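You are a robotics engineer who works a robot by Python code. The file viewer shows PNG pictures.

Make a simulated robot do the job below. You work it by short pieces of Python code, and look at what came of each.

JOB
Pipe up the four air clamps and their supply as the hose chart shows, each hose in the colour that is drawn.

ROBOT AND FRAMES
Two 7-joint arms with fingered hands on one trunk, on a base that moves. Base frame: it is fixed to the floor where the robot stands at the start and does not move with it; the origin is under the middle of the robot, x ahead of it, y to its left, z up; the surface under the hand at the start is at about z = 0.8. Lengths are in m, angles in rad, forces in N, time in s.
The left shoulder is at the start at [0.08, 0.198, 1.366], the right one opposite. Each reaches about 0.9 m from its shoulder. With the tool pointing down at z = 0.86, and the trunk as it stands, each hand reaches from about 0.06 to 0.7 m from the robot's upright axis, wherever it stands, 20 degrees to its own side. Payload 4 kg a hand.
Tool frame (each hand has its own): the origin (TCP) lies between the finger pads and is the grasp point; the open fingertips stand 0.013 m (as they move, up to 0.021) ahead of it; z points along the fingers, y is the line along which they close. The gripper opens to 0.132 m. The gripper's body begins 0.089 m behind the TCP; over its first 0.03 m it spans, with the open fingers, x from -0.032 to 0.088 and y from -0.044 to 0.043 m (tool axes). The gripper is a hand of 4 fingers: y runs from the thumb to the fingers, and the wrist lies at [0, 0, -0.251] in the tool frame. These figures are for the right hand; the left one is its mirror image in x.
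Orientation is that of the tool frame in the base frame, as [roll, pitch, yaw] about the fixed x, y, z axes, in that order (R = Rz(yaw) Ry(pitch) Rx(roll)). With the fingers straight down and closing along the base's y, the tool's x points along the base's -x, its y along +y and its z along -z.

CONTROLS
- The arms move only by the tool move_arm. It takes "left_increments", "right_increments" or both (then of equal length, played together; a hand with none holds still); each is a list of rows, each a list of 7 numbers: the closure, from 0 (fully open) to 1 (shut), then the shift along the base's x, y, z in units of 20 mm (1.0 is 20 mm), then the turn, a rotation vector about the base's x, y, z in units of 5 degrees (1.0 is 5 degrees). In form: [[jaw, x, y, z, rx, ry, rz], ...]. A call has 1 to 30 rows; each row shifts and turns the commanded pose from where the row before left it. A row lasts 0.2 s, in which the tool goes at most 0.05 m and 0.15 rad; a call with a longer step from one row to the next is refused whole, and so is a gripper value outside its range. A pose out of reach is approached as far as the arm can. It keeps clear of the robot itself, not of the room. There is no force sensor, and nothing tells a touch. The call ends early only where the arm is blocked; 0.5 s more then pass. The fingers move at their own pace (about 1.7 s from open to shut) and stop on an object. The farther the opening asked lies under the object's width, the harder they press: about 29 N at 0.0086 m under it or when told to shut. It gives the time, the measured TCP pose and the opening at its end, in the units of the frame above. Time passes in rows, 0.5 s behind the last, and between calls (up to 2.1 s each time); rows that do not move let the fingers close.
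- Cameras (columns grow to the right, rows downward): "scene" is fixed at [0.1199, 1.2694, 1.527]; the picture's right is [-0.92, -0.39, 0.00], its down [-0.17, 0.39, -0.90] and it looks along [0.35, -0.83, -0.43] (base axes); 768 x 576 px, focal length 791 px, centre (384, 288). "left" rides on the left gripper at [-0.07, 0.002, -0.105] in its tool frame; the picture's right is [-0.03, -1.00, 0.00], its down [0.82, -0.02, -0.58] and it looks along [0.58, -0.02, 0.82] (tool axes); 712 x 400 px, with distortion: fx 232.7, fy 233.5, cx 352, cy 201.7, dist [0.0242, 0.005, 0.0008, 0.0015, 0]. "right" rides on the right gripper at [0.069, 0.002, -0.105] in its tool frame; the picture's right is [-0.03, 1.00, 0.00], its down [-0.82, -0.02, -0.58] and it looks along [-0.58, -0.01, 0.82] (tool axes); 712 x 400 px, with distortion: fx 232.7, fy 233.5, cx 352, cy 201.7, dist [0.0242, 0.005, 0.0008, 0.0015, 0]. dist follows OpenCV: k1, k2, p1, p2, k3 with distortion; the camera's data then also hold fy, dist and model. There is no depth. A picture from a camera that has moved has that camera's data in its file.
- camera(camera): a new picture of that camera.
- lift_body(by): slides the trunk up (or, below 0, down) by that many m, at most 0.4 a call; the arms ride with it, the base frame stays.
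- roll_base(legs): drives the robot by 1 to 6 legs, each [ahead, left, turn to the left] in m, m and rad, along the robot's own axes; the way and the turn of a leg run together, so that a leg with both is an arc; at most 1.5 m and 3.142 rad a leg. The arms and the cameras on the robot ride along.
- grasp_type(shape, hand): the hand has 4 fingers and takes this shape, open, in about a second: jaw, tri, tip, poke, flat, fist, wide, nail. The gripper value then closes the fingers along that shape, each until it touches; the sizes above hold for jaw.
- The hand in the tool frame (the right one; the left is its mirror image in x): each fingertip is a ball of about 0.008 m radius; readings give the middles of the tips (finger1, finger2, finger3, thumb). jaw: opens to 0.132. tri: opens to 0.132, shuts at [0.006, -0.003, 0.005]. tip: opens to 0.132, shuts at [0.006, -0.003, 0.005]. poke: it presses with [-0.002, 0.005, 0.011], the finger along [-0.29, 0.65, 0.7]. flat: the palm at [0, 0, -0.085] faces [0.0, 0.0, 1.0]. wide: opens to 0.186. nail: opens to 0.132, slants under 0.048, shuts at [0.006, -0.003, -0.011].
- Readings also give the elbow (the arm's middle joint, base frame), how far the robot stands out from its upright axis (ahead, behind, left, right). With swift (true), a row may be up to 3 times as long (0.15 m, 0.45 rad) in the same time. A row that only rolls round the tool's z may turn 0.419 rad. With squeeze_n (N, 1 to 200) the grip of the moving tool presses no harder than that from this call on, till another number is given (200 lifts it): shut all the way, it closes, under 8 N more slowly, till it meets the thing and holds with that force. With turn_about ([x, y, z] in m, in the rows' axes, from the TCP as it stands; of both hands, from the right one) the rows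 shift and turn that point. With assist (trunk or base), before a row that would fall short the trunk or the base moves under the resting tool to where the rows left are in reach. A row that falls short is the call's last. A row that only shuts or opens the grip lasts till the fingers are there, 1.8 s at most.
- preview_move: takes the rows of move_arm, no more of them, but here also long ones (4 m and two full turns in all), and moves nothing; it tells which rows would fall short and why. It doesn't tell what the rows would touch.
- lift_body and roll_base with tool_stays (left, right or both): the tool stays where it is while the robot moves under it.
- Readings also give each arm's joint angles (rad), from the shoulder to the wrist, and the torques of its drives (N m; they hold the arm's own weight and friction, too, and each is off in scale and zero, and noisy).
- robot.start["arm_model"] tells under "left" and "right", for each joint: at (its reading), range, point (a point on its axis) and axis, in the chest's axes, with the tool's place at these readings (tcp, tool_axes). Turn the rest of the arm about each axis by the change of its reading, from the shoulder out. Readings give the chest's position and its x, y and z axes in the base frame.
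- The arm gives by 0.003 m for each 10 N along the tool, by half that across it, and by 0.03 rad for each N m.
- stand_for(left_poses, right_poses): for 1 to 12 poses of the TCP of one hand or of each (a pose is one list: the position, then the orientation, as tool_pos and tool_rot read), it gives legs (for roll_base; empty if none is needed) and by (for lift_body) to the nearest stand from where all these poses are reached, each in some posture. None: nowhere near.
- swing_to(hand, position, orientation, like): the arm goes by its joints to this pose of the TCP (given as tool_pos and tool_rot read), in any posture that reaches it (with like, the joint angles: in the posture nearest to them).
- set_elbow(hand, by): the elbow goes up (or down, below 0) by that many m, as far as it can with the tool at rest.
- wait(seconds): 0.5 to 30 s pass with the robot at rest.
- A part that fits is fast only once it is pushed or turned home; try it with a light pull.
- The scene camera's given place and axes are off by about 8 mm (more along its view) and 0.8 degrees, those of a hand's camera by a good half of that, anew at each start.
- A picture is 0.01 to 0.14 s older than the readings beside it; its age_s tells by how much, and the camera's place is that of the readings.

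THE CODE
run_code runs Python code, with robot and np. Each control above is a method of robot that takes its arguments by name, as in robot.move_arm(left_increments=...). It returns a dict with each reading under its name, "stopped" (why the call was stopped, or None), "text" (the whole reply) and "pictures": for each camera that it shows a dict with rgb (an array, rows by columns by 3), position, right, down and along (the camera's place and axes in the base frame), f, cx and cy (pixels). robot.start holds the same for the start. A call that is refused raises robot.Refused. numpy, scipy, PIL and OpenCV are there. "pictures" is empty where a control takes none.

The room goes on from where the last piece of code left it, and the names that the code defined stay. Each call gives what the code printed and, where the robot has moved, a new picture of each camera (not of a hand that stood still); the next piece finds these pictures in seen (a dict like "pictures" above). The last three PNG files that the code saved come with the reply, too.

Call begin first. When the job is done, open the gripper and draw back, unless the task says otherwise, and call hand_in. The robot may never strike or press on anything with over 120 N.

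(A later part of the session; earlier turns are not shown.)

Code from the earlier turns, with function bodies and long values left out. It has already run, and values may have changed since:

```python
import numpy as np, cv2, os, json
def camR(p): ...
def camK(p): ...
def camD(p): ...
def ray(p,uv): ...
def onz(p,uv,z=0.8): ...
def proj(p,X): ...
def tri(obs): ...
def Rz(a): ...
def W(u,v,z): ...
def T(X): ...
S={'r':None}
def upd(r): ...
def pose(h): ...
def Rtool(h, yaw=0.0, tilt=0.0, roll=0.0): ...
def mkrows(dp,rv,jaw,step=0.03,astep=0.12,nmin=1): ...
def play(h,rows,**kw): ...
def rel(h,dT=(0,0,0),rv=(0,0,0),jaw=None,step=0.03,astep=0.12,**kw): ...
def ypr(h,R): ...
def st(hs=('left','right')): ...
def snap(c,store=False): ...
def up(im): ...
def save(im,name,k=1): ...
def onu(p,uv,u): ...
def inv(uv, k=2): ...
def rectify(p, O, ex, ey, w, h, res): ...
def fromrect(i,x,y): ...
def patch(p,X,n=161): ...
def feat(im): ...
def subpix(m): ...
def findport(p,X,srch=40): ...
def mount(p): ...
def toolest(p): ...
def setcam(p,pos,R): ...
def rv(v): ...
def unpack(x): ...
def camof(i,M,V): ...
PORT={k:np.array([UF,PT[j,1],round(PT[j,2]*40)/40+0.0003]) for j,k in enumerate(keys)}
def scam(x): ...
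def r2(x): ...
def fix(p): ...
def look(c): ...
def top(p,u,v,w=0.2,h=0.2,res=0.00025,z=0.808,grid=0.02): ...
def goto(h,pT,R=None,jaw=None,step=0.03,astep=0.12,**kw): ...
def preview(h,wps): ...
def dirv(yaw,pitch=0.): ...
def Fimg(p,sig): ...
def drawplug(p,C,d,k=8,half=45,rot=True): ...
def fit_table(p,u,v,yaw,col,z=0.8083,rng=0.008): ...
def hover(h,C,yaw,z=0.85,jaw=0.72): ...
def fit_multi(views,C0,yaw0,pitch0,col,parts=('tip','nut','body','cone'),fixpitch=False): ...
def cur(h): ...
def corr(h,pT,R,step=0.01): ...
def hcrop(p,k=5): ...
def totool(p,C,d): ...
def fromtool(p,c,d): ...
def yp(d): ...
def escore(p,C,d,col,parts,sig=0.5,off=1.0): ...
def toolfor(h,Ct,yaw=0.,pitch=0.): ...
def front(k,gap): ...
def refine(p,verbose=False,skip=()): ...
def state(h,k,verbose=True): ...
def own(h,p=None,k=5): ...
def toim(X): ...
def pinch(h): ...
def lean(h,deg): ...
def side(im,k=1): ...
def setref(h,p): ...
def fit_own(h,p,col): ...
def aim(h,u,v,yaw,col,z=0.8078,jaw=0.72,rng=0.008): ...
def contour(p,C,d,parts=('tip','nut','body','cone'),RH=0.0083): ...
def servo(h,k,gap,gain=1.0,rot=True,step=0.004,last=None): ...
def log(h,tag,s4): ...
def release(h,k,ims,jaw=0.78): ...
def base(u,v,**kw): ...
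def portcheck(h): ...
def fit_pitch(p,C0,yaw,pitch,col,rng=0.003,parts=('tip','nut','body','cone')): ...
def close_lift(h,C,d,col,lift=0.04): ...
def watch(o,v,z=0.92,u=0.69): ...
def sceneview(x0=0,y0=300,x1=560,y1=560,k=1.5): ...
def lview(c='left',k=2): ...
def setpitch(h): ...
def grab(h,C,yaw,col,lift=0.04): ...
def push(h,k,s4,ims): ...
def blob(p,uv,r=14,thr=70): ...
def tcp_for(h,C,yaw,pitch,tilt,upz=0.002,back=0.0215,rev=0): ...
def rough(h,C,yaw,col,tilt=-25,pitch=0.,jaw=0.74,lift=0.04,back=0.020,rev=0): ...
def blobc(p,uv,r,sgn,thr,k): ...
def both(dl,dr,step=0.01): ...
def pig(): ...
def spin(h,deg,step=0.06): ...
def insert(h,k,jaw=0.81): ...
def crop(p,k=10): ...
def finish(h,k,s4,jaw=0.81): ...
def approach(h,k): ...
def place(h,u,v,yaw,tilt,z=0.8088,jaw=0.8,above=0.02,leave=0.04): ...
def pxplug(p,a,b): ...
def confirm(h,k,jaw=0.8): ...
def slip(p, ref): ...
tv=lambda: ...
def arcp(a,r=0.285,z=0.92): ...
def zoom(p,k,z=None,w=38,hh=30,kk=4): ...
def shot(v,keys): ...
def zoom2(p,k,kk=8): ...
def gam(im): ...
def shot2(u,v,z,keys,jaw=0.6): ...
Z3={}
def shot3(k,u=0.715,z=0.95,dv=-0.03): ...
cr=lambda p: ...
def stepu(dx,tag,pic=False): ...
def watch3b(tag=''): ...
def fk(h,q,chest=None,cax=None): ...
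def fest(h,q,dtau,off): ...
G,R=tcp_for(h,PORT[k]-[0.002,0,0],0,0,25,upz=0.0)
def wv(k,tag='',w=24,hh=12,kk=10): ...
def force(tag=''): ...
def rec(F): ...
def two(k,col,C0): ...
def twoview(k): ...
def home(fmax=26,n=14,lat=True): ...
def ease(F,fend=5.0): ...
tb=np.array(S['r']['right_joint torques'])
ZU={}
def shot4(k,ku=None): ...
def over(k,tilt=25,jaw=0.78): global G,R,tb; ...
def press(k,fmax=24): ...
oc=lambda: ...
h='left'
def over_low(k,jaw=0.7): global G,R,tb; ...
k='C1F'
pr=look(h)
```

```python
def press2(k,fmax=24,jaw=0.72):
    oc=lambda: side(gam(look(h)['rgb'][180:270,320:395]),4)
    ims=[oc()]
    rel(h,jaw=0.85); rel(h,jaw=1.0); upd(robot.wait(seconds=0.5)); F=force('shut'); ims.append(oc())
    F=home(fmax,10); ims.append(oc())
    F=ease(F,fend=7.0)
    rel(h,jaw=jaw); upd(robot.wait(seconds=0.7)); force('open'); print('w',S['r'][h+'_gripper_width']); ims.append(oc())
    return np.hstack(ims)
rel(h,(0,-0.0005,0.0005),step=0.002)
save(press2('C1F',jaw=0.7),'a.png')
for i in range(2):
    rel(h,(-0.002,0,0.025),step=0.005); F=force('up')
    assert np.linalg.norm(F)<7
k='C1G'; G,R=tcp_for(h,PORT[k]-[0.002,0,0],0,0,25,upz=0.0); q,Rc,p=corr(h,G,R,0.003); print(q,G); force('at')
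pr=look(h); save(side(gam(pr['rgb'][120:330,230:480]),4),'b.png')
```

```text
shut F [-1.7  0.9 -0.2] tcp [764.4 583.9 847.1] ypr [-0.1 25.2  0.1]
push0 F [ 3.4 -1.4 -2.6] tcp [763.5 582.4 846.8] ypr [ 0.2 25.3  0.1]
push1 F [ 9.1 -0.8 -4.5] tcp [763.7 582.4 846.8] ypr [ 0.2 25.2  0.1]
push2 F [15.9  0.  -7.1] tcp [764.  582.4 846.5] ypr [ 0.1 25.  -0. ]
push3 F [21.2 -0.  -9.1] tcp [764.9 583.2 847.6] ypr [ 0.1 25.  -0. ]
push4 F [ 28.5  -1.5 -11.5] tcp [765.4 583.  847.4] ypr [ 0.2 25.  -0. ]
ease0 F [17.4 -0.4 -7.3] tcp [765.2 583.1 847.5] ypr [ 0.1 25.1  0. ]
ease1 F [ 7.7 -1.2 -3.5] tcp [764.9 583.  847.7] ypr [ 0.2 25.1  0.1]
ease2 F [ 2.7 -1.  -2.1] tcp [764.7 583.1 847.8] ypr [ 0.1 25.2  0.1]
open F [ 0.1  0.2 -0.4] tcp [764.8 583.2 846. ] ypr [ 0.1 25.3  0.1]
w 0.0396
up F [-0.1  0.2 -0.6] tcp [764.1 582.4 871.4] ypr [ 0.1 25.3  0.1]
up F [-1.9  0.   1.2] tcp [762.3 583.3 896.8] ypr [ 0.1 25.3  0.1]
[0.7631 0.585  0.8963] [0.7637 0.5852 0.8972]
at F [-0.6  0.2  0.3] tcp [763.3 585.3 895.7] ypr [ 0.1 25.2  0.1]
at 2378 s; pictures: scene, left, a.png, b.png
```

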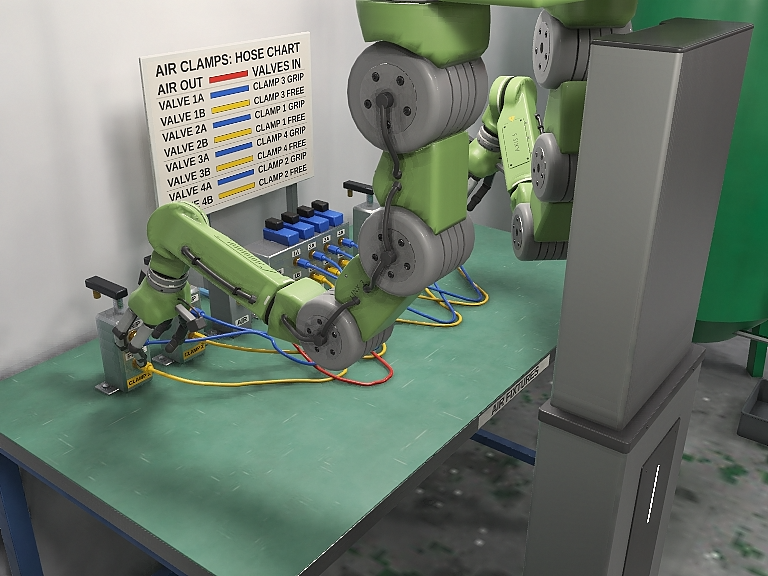

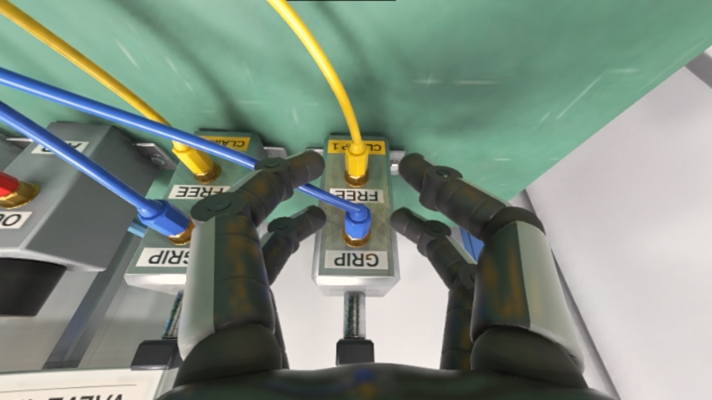

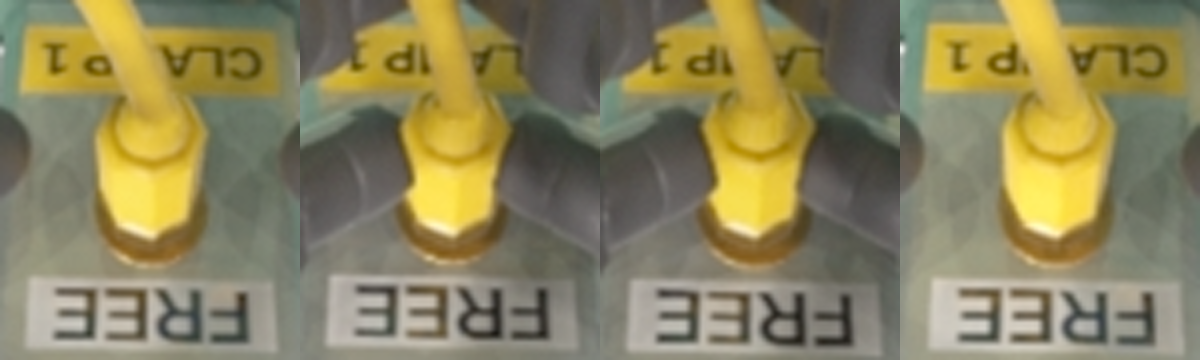

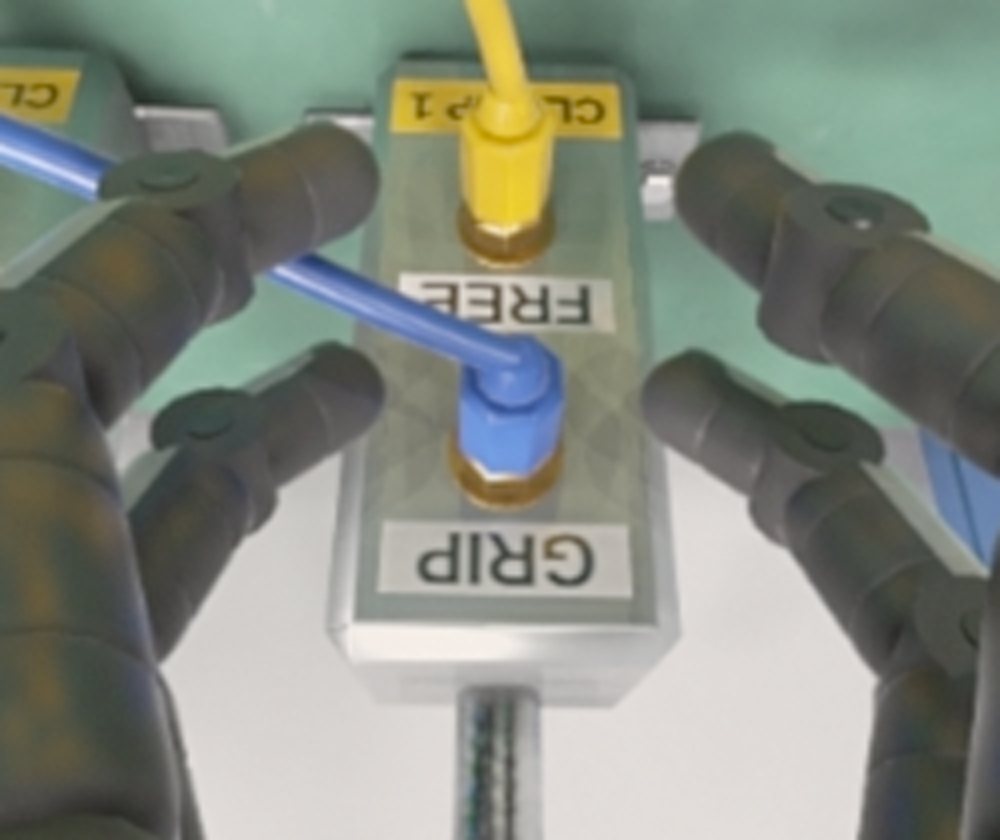

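```python
rel(h,(0,-0.001,0.0012),step=0.002)
save(press2('C1G',fmax=27,jaw=0.72),'a.png')
rel(h,(-0.002,0,0.02),step=0.005); force('up'); rel(h,(-0.005,0,0.02),step=0.006); force('up'); rel(h,(-0.025,0,0.04),step=0.012); force('up')
c1=look(h)['rgb']; save(c1,'c.png')
k='C2G'; over(k,jaw=0.72)
pr=look(h); save(side(gam(pr['rgb'][120:330,230:480]),4),'b.png')
```

```text
shut F [-1.8  0.   1.7] tcp [764.8 584.  897.8] ypr [ 0.1 25.2  0.1]
push0 F [ 3.6 -1.6 -1.4] tcp [765.  583.5 897.6] ypr [ 0.1 25.2  0.1]
push1 F [10.9 -0.7 -3.2] tcp [765.3 583.5 897.5] ypr [ 0.2 25.1  0. ]
push2 F [16.4 -1.  -5. ] tcp [763.8 584.4 896.6] ypr [ 0.1 25.  -0. ]
push3 F [22.9 -0.8 -7.1] tcp [764.3 584.5 896.7] ypr [ 0.1 25.  -0. ]
push4 F [27.9  0.1 -8.7] tcp [765.  584.3 896.9] ypr [ 0.1 25.  -0. ]
ease0 F [16.  -0.8 -3.7] tcp [764.6 584.2 897.1] ypr [ 0.1 25.1 -0. ]
ease1 F [ 9.  -1.3 -2.1] tcp [764.6 585.  898.6] ypr [ 0.1 25.1  0.1]
ease2 F [ 4.1 -1.3 -0.6] tcp [764.3 585.  898.7] ypr [ 0.1 25.1  0.1]
open F [-0.4  0.1  0.1] tcp [765.4 583.2 897. ] ypr [ 0.  25.2  0.1]
w 0.0379
up F [-1.4  0.3  0.7] tcp [762.7 584.5 919.6] ypr [ 0.  25.3  0.1]
up F [-1.3  0.4  0. ] tcp [757.4 584.5 937.5] ypr [ 0.  25.3  0.1]
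up F [-1.6  0.4 -0.3] tcp [734.4 584.6 977.7] ypr [ 0.  25.3  0.1]
C2G at [0.764  0.4654 0.8986] want [0.7637 0.4653 0.8972]
down F [-1.5  0.9  0.8] tcp [763.4 465.  897.8] ypr [-0.1 25.1 -0.1]
at 2398 s; pictures: scene, left, a.png, c.png, b.png
```

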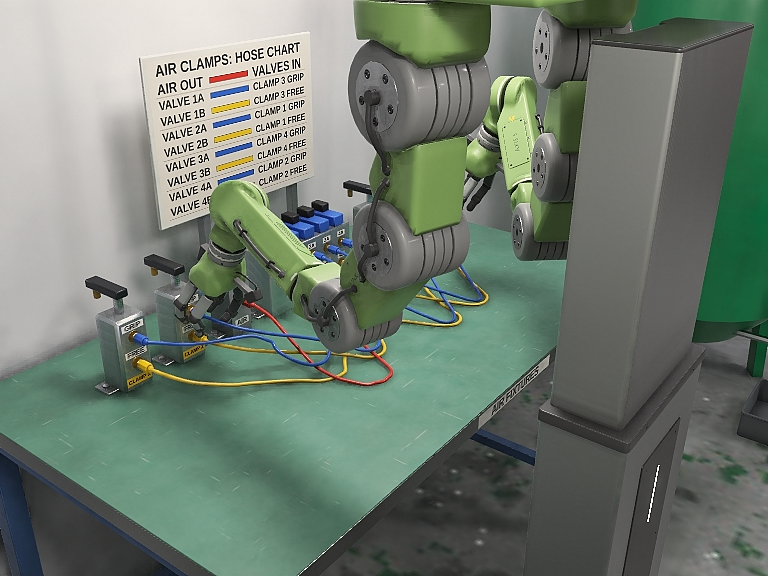

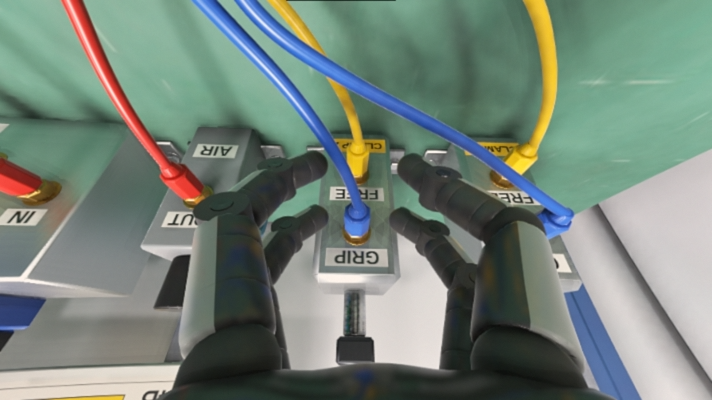

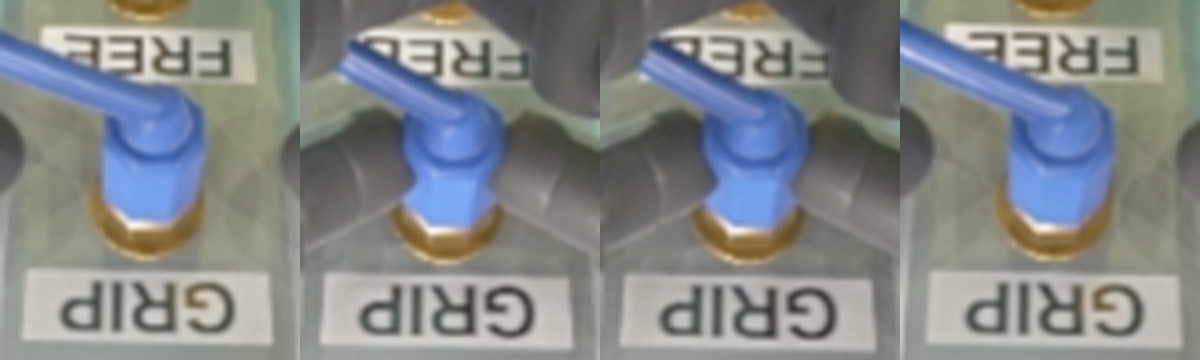

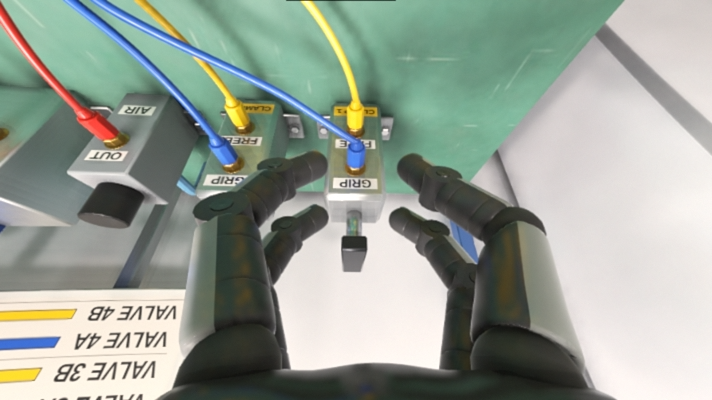

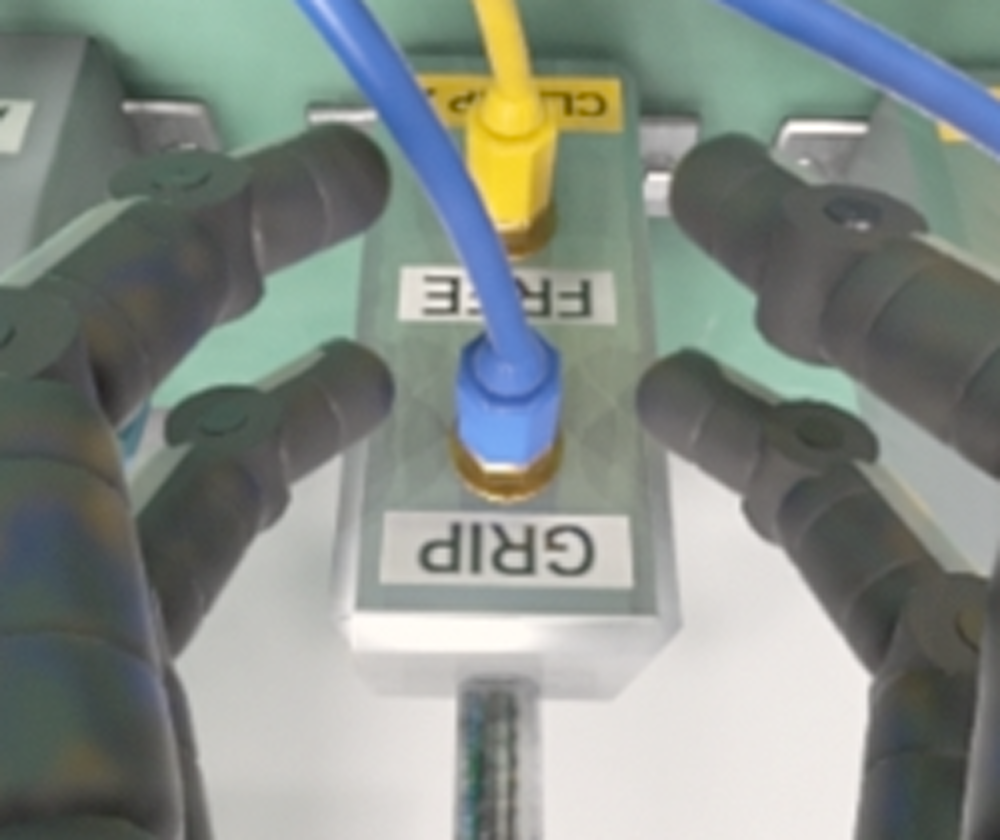

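```python
rel(h,(0,-0.0007,0),step=0.002)
save(press2('C2G',fmax=27,jaw=0.72),'a.png')
rel(h,(-0.002,0,0.02),step=0.005); force('up'); rel(h,(-0.005,0,0.02),step=0.006); force('up'); rel(h,(-0.025,0,0.045),step=0.012); force('up')
k='OUT'; G,R=tcp_for(h,PORT[k]-[0.002,0,0],0,0,25,upz=0.0)
goto(h,(0.725,G[1],0.985),R,step=0.02)
over(k,jaw=0.72)
pr=look(h); save(side(gam(pr['rgb'][120:330,230:480]),4),'b.png')
```

```text
shut F [-1.7  0.6  1.3] tcp [763.3 461.8 898.1] ypr [-0.1 25.1 -0.1]
push0 F [ 4.1  0.7 -1.1] tcp [763.5 461.9 898.1] ypr [-0.1 25.1 -0.1]
push1 F [ 9.9  0.6 -2.7] tcp [763.8 462.  898. ] ypr [ 0.1 25.1 -0.1]
push2 F [15.9 -0.3 -4.6] tcp [764.2 463.9 896.8] ypr [ 0.2 25.1 -0.1]
push3 F [24.8 -0.8 -7.9] tcp [764.7 463.9 896.6] ypr [ 0.1 24.9  0. ]
push4 F [28.  -0.6 -7. ] tcp [766.5 463.5 898.2] ypr [ 0.1 24.9  0. ]
ease0 F [18.6 -1.5 -4.4] tcp [766.2 463.4 898.2] ypr [ 0.1 24.9  0. ]
ease1 F [ 7.7 -0.  -0.5] tcp [765.5 464.1 897.5] ypr [ 0.1 25.  -0.1]
ease2 F [3.3 0.2 0. ] tcp [765.3 464.2 897.5] ypr [ 0. 25.  0.]
open F [-0.2  0.4 -0. ] tcp [765.7 464.1 897.8] ypr [ 0.  25.2  0. ]
w 0.0376
up F [-1.1  0.6  0.4] tcp [764.5 463.6 918.5] ypr [ 0.  25.3  0. ]
up F [-1.1  0.6  0.2] tcp [757.9 463.9 938.6] ypr [ 0.1 25.3 -0.1]
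up F [-0.5  0.5 -0.7] tcp [734.4 464.1 982.2] ypr [ 0.1 24.9  0.3]
OUT at [0.7645 0.3444 0.8736] want [0.7637 0.3452 0.8722]
down F [-1.7  0.8  1.6] tcp [764.8 343.6 873.2] ypr [ 0.3 25.   0.2]
at 2420 s; pictures: scene, left, a.png, b.png
```

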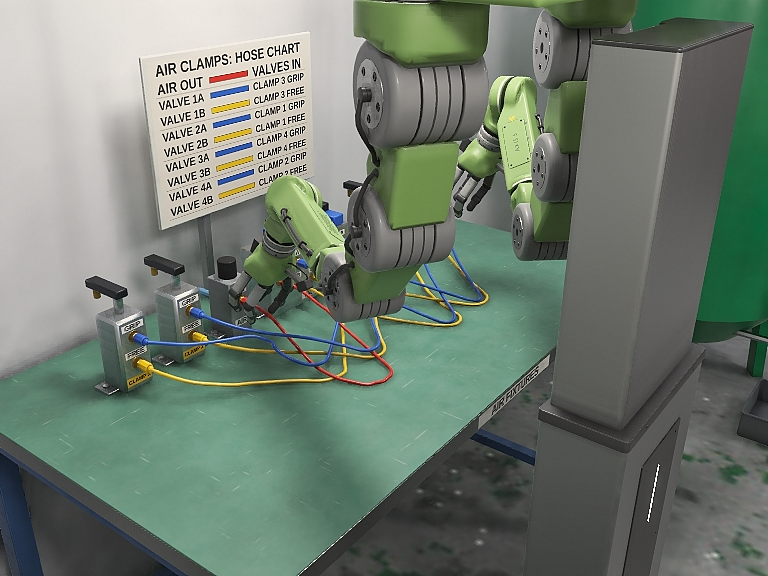

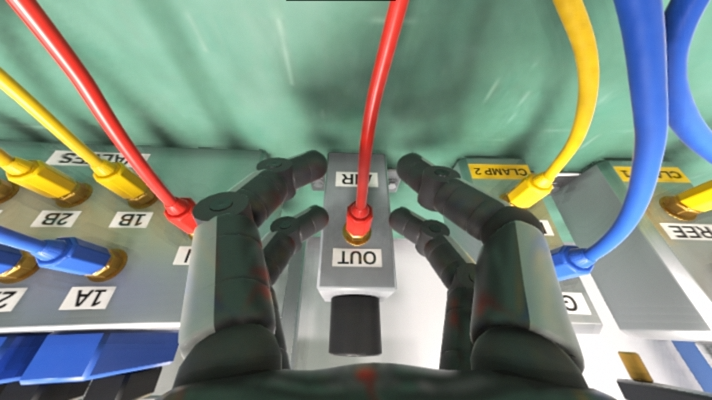

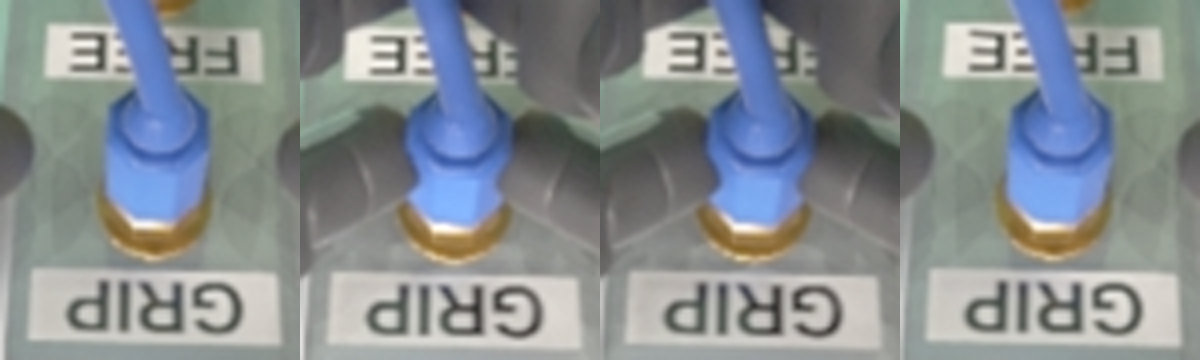

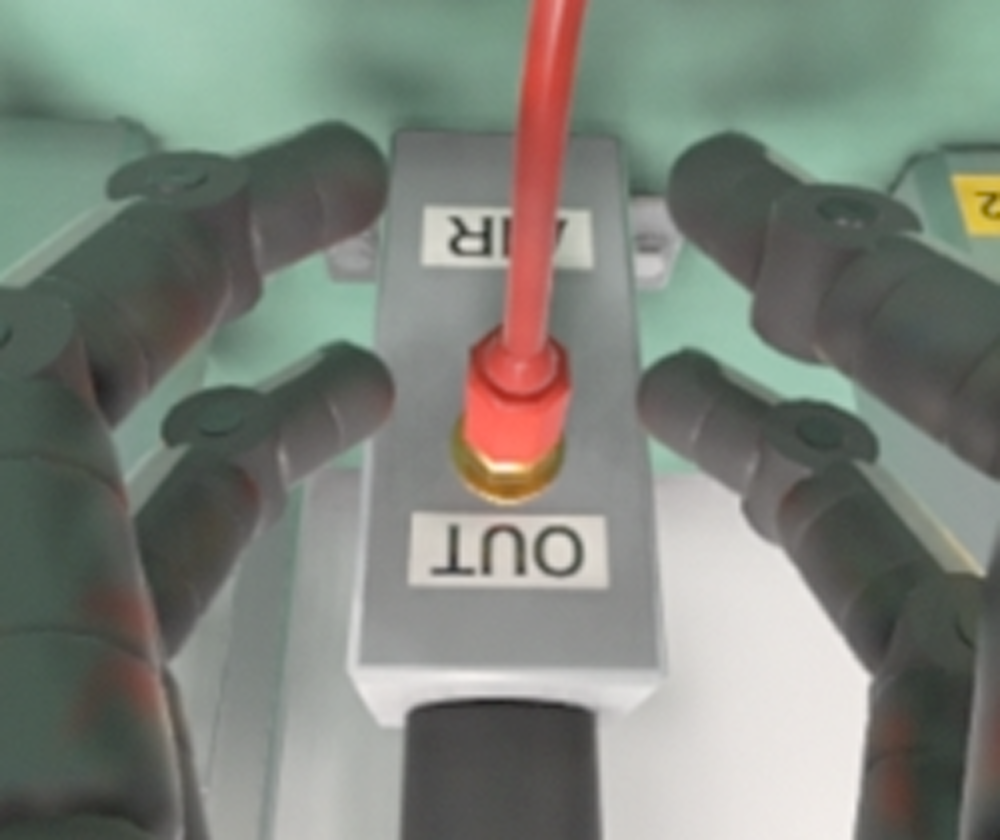

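```python
rel(h,(0,-0.0003,0),step=0.002)
press2('OUT',fmax=27,jaw=0.72)
rel(h,(-0.004,0,0.02),step=0.005); force('up'); rel(h,(-0.01,0,0.03),step=0.008); force('up'); rel(h,(-0.05,0,0.065),step=0.015)
goto(h,(0.66,0.36,0.995),Rtool(h,0,25),step=0.02)
goto(h,(0.66,0.36,0.995),Rtool(h,-90,10),jaw=0.6,step=0.02)
shot3('OUT',z=0.975)
for k,ku in (('C2F','C2G'),('C1F','C1G')): shot4(k,ku)
save(np.vstack([np.hstack([Z3['C2F'],Z3['C1F']]),np.hstack([ZU['C2G'],ZU['C1G']]),np.hstack([Z3['OUT'],Z3['OUT']*0])]),'b.png')
```

```text
shut F [-2.  -1.5  2.7] tcp [764.8 343.5 872.1] ypr [ 0.4 25.   0.2]
push0 F [ 3.7 -2.9  0.2] tcp [765.  343.2 872.3] ypr [ 0.4 25.   0.2]
push1 F [ 9.5 -3.1 -2.2] tcp [764.5 343.2 873.1] ypr [ 0.3 25.   0.1]
push2 F [17.3 -4.5 -4.4] tcp [764.7 343.  873.2] ypr [ 0.4 24.9  0.2]
push3 F [25.3 -7.  -8. ] tcp [767.2 342.6 871.9] ypr [ 0.5 24.8  0.2]
push4 F [29.3 -7.6 -8.4] tcp [767.4 342.7 872.1] ypr [ 0.5 24.8  0.2]
ease0 F [16.  -3.6 -2.3] tcp [767.  343.1 872.4] ypr [ 0.4 24.8  0.3]
ease1 F [ 6.5 -3.4  0. ] tcp [766.8 343.  872.3] ypr [ 0.4 24.9  0.3]
open F [-0.6  0.4  0.7] tcp [765.8 341.7 873.9] ypr [ 0.3 25.2  0.3]
w 0.0371
up F [ 0.   0.3 -0.2] tcp [761.7 343.1 892.4] ypr [ 0.3 25.2  0.3]
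up F [ 0.6 -0.1 -0.3] tcp [753.2 343.4 924.1] ypr [ 0.3 25.   0.3]
at 2447 s; pictures: scene, left, b.png
```

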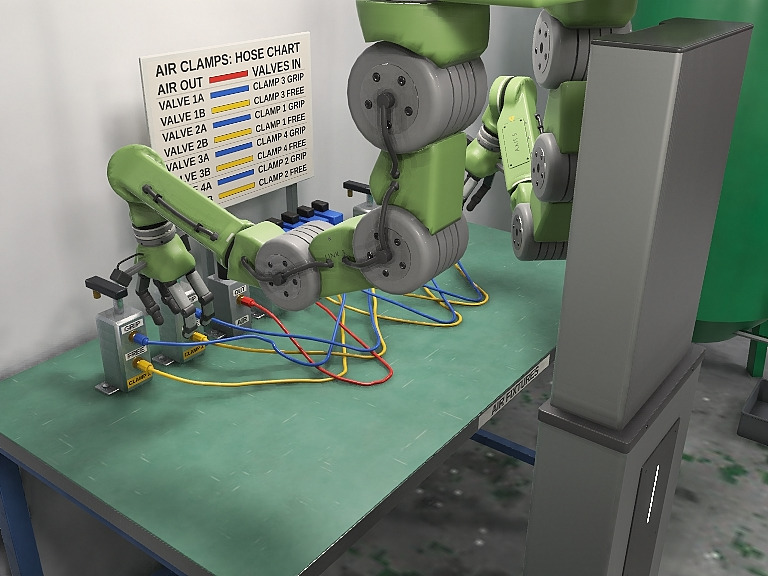

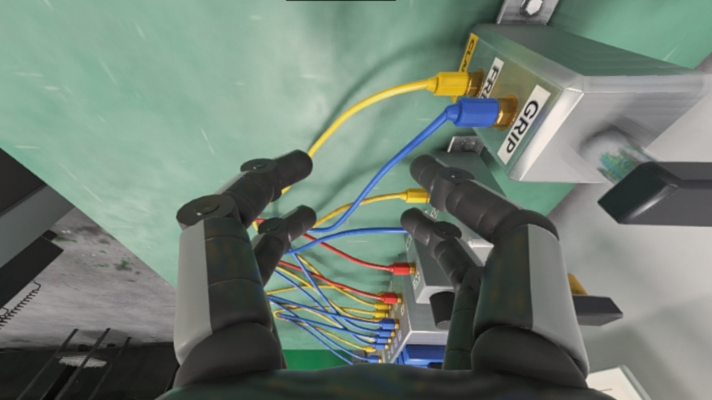

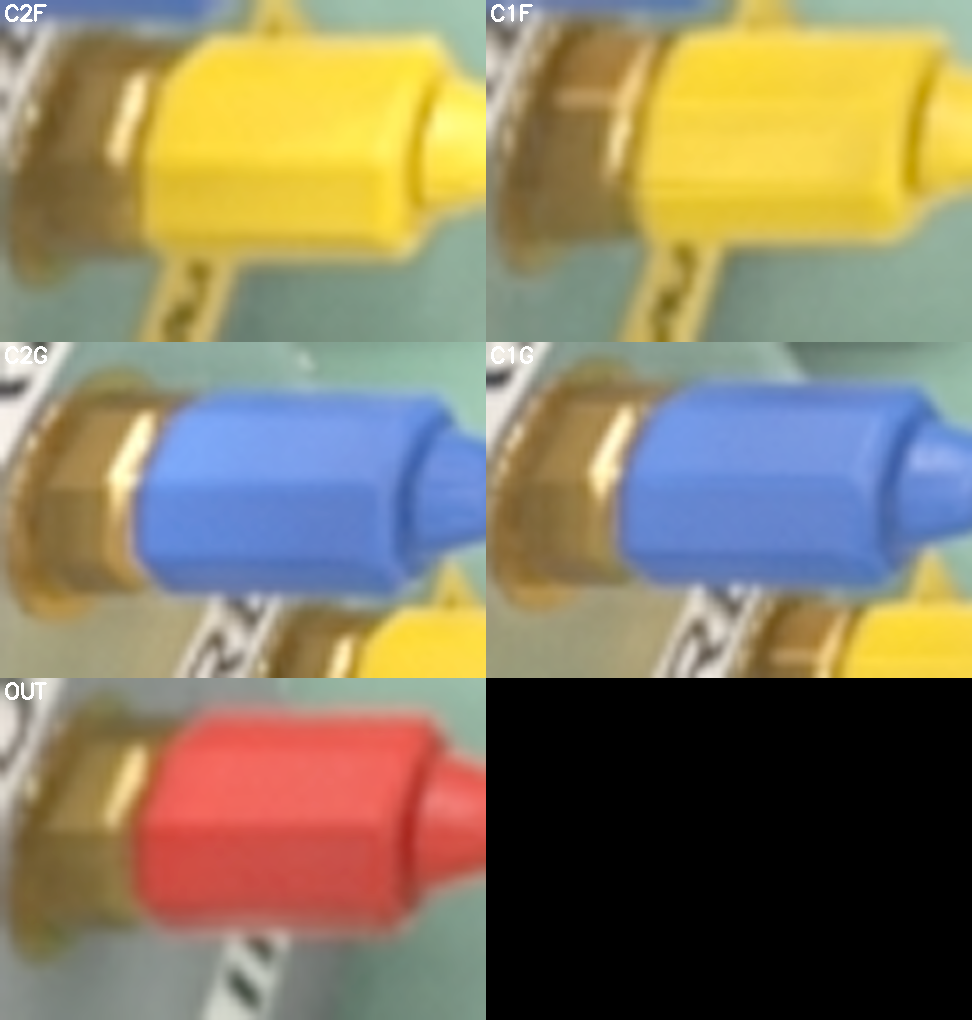

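```python
goto('left',(0.66,0.555,1.0),Rtool('left',-90,10),step=0.02)
goto('left',(0.60,0.50,1.03),Rtool('left',0,20),jaw=0.0,step=0.02)
goto('right',(0.58,-0.05,1.04),Rtool('right',0,20),jaw=0.0,step=0.02)
base(0.166,0.17)
goto('left',(0.60,0.30,1.06),Rtool('left',0,0),step=0.02)
goto('right',(0.60,0.0,1.06),Rtool('right',0,0),step=0.02)
pl=look('left'); pr=look('right')
save(np.vstack([side(pl['rgb'][::-1,::-1],2),side(pr['rgb'][::-1,::-1],2)]),'a.png')
goto('left',(0.55,0.42,1.04),Rtool('left',0,10),step=0.03)
goto('right',(0.55,-0.08,1.04),Rtool('right',0,10),step=0.03)
base(0.0,-0.05); upd(robot.wait(seconds=8)); st()
sc=robot.camera(camera='scene')['pictures']['scene']['rgb']
save(side(sc[20:420,60:520],3),'b.png')
```

```text
base [0.1685 0.1593] -0.3
SHORT left 0.0344 0.052 ["left hand out of reach, approached as far as the arm can: row 4 (row 4: the arm would meet the robot's body; short by 0.01 m and 0.017 rad)", "left joints allow a turn about the tool's z of: [0.349, -2.793]"]
SHORT right 0.0133 0.021 ["right hand out of reach, approached as far as the arm can: row 4 (row 4: the arm would meet the robot's body; short by 0.015 m and 0.017 rad)", "right joints allow a turn about the tool's z of: [2.793, -0.349]"]
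base [ 0.     -0.0511] -0.5
left T [0.3984 0.1717 1.0469] yaw,tilt,roll [-0.6  7.  -0.1] w 0.131 q [0.112, -0.808, 1.445, 1.508, 1.988, 2.723, 0.302]
right T [ 0.3899 -0.2852  1.0448] yaw,tilt,roll [-0.1  8.5 -0.1] w 0.1314 q [0.11, -0.813, 1.381, 1.59, 2.023, 2.684, 0.325]
base [ 0.0001 -0.051 ] -0.5 chest z 1.3908 t 2472.6
at 2473 s; pictures: scene, right, left, a.png, b.png
```

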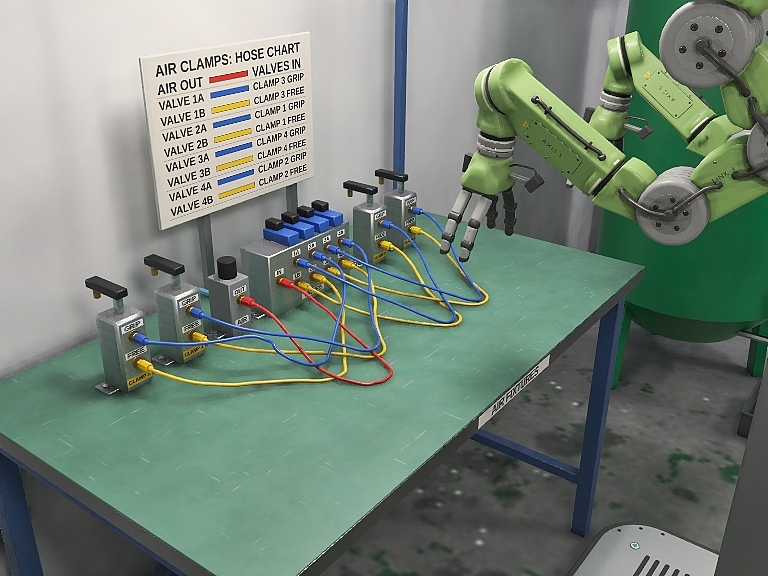

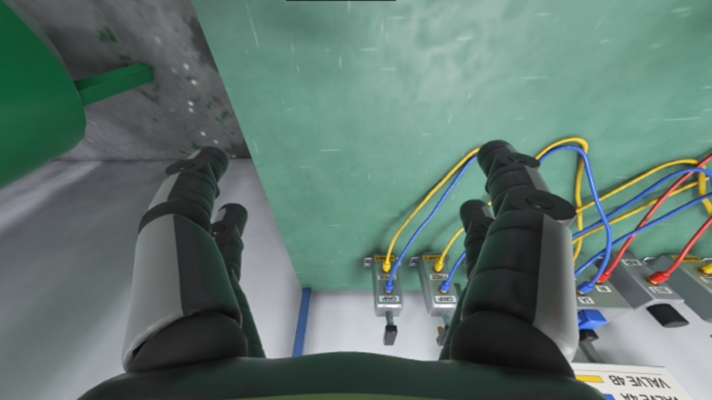

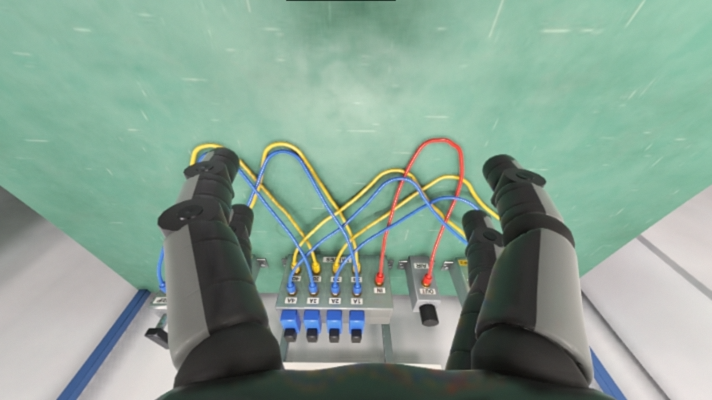

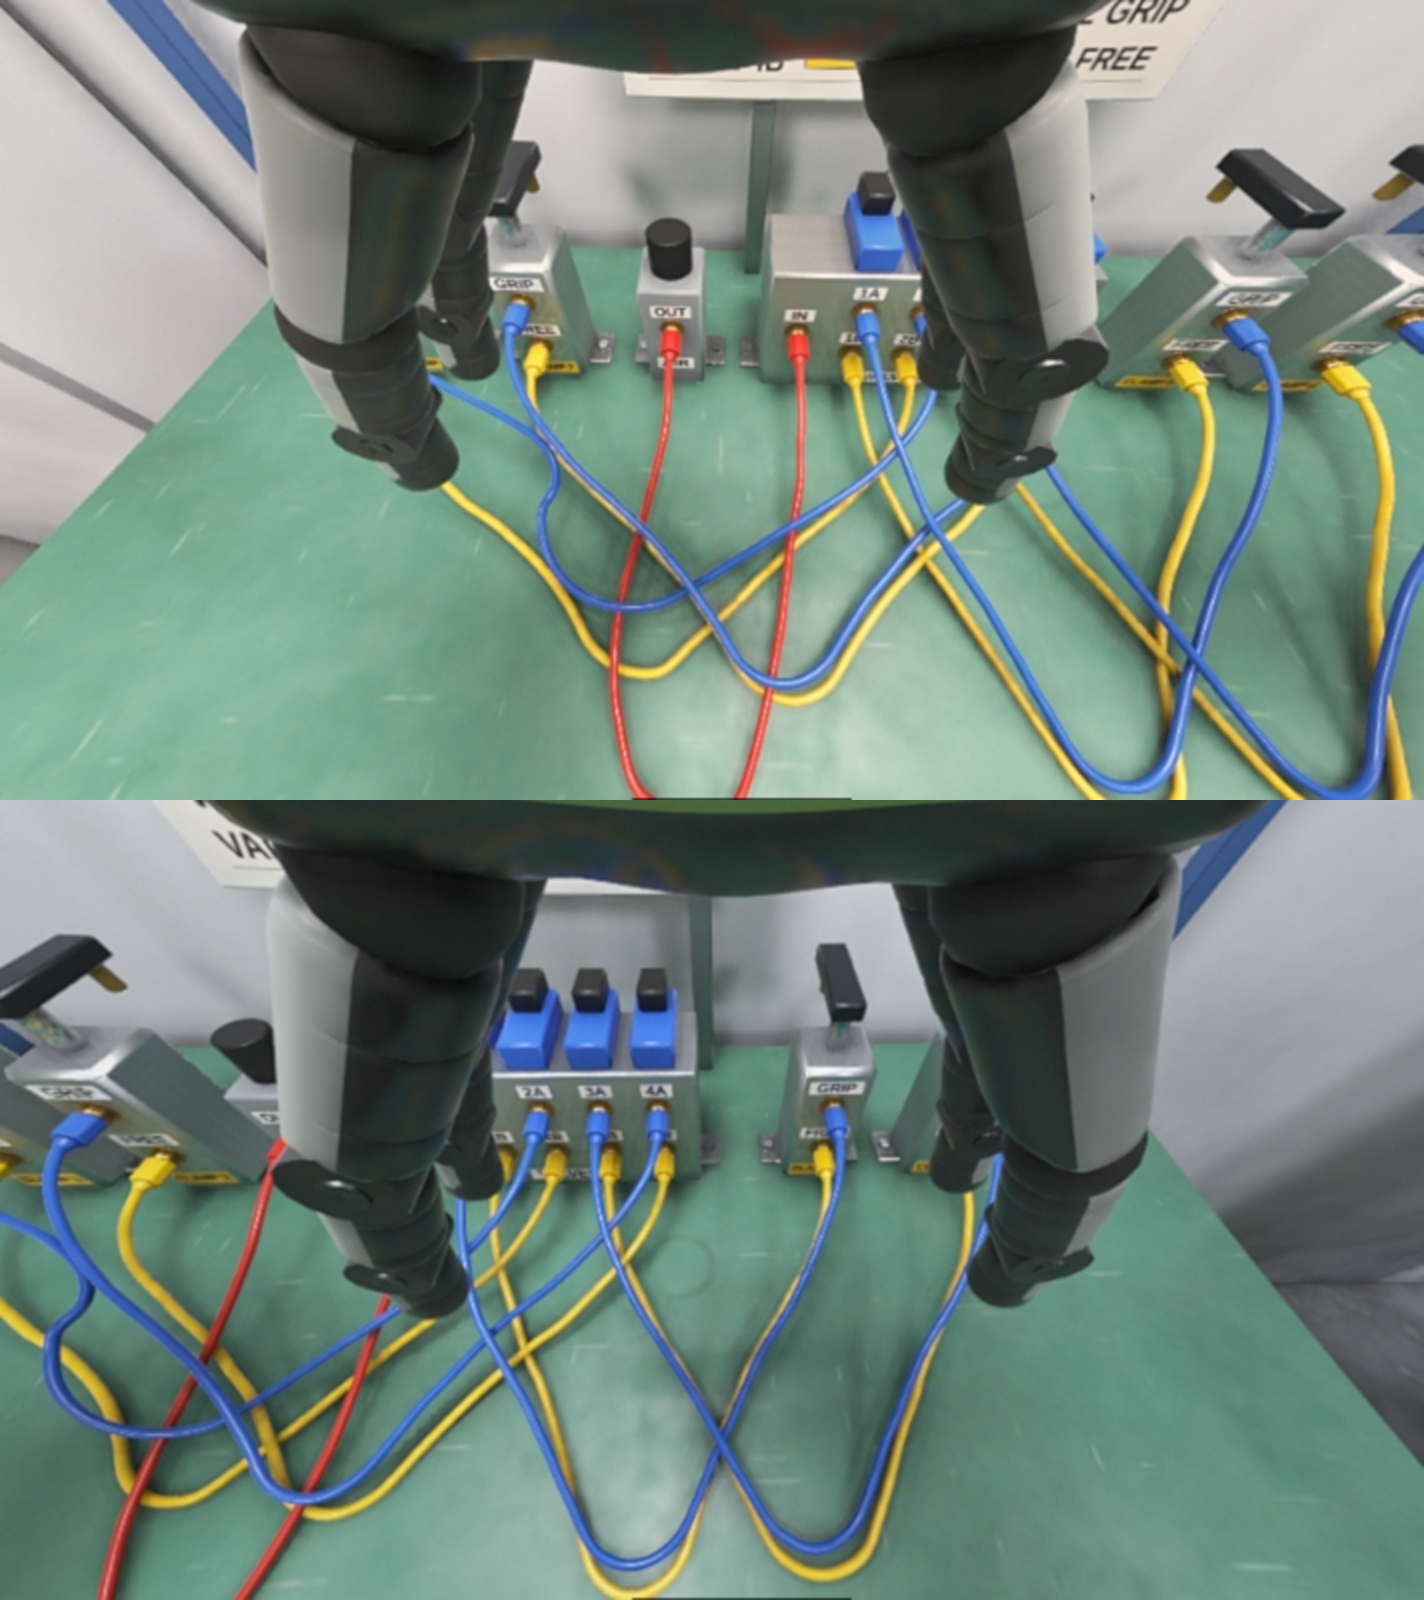

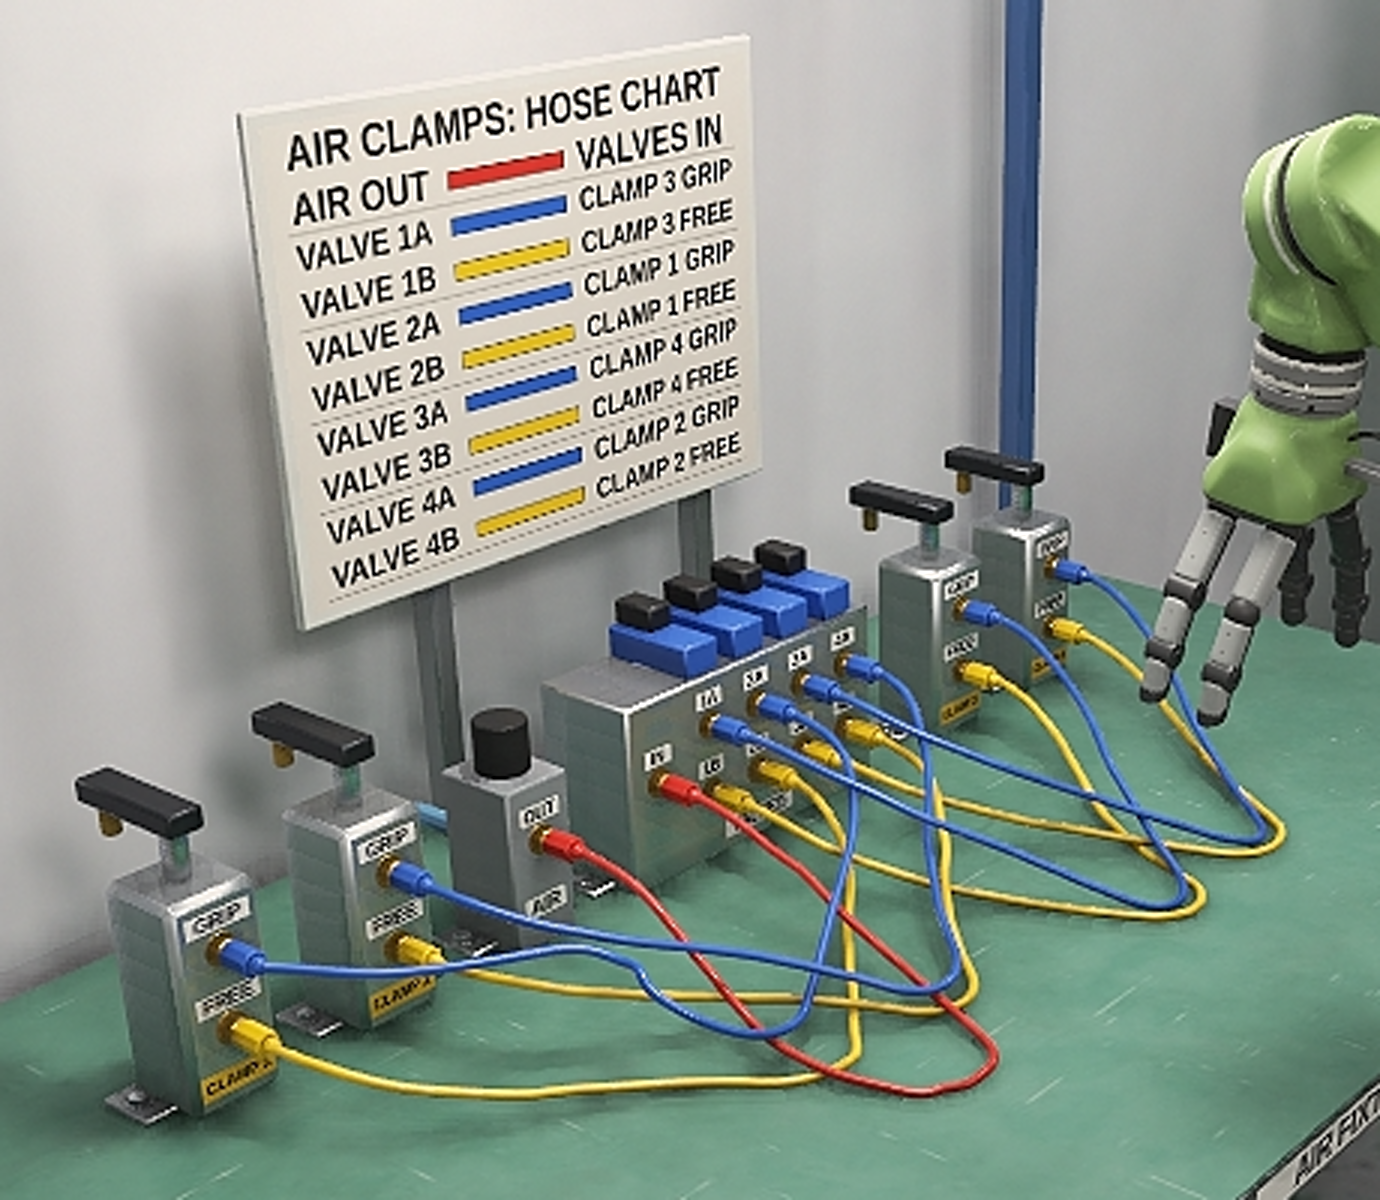

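Request:
hand_in()

```text
Handed in.
```

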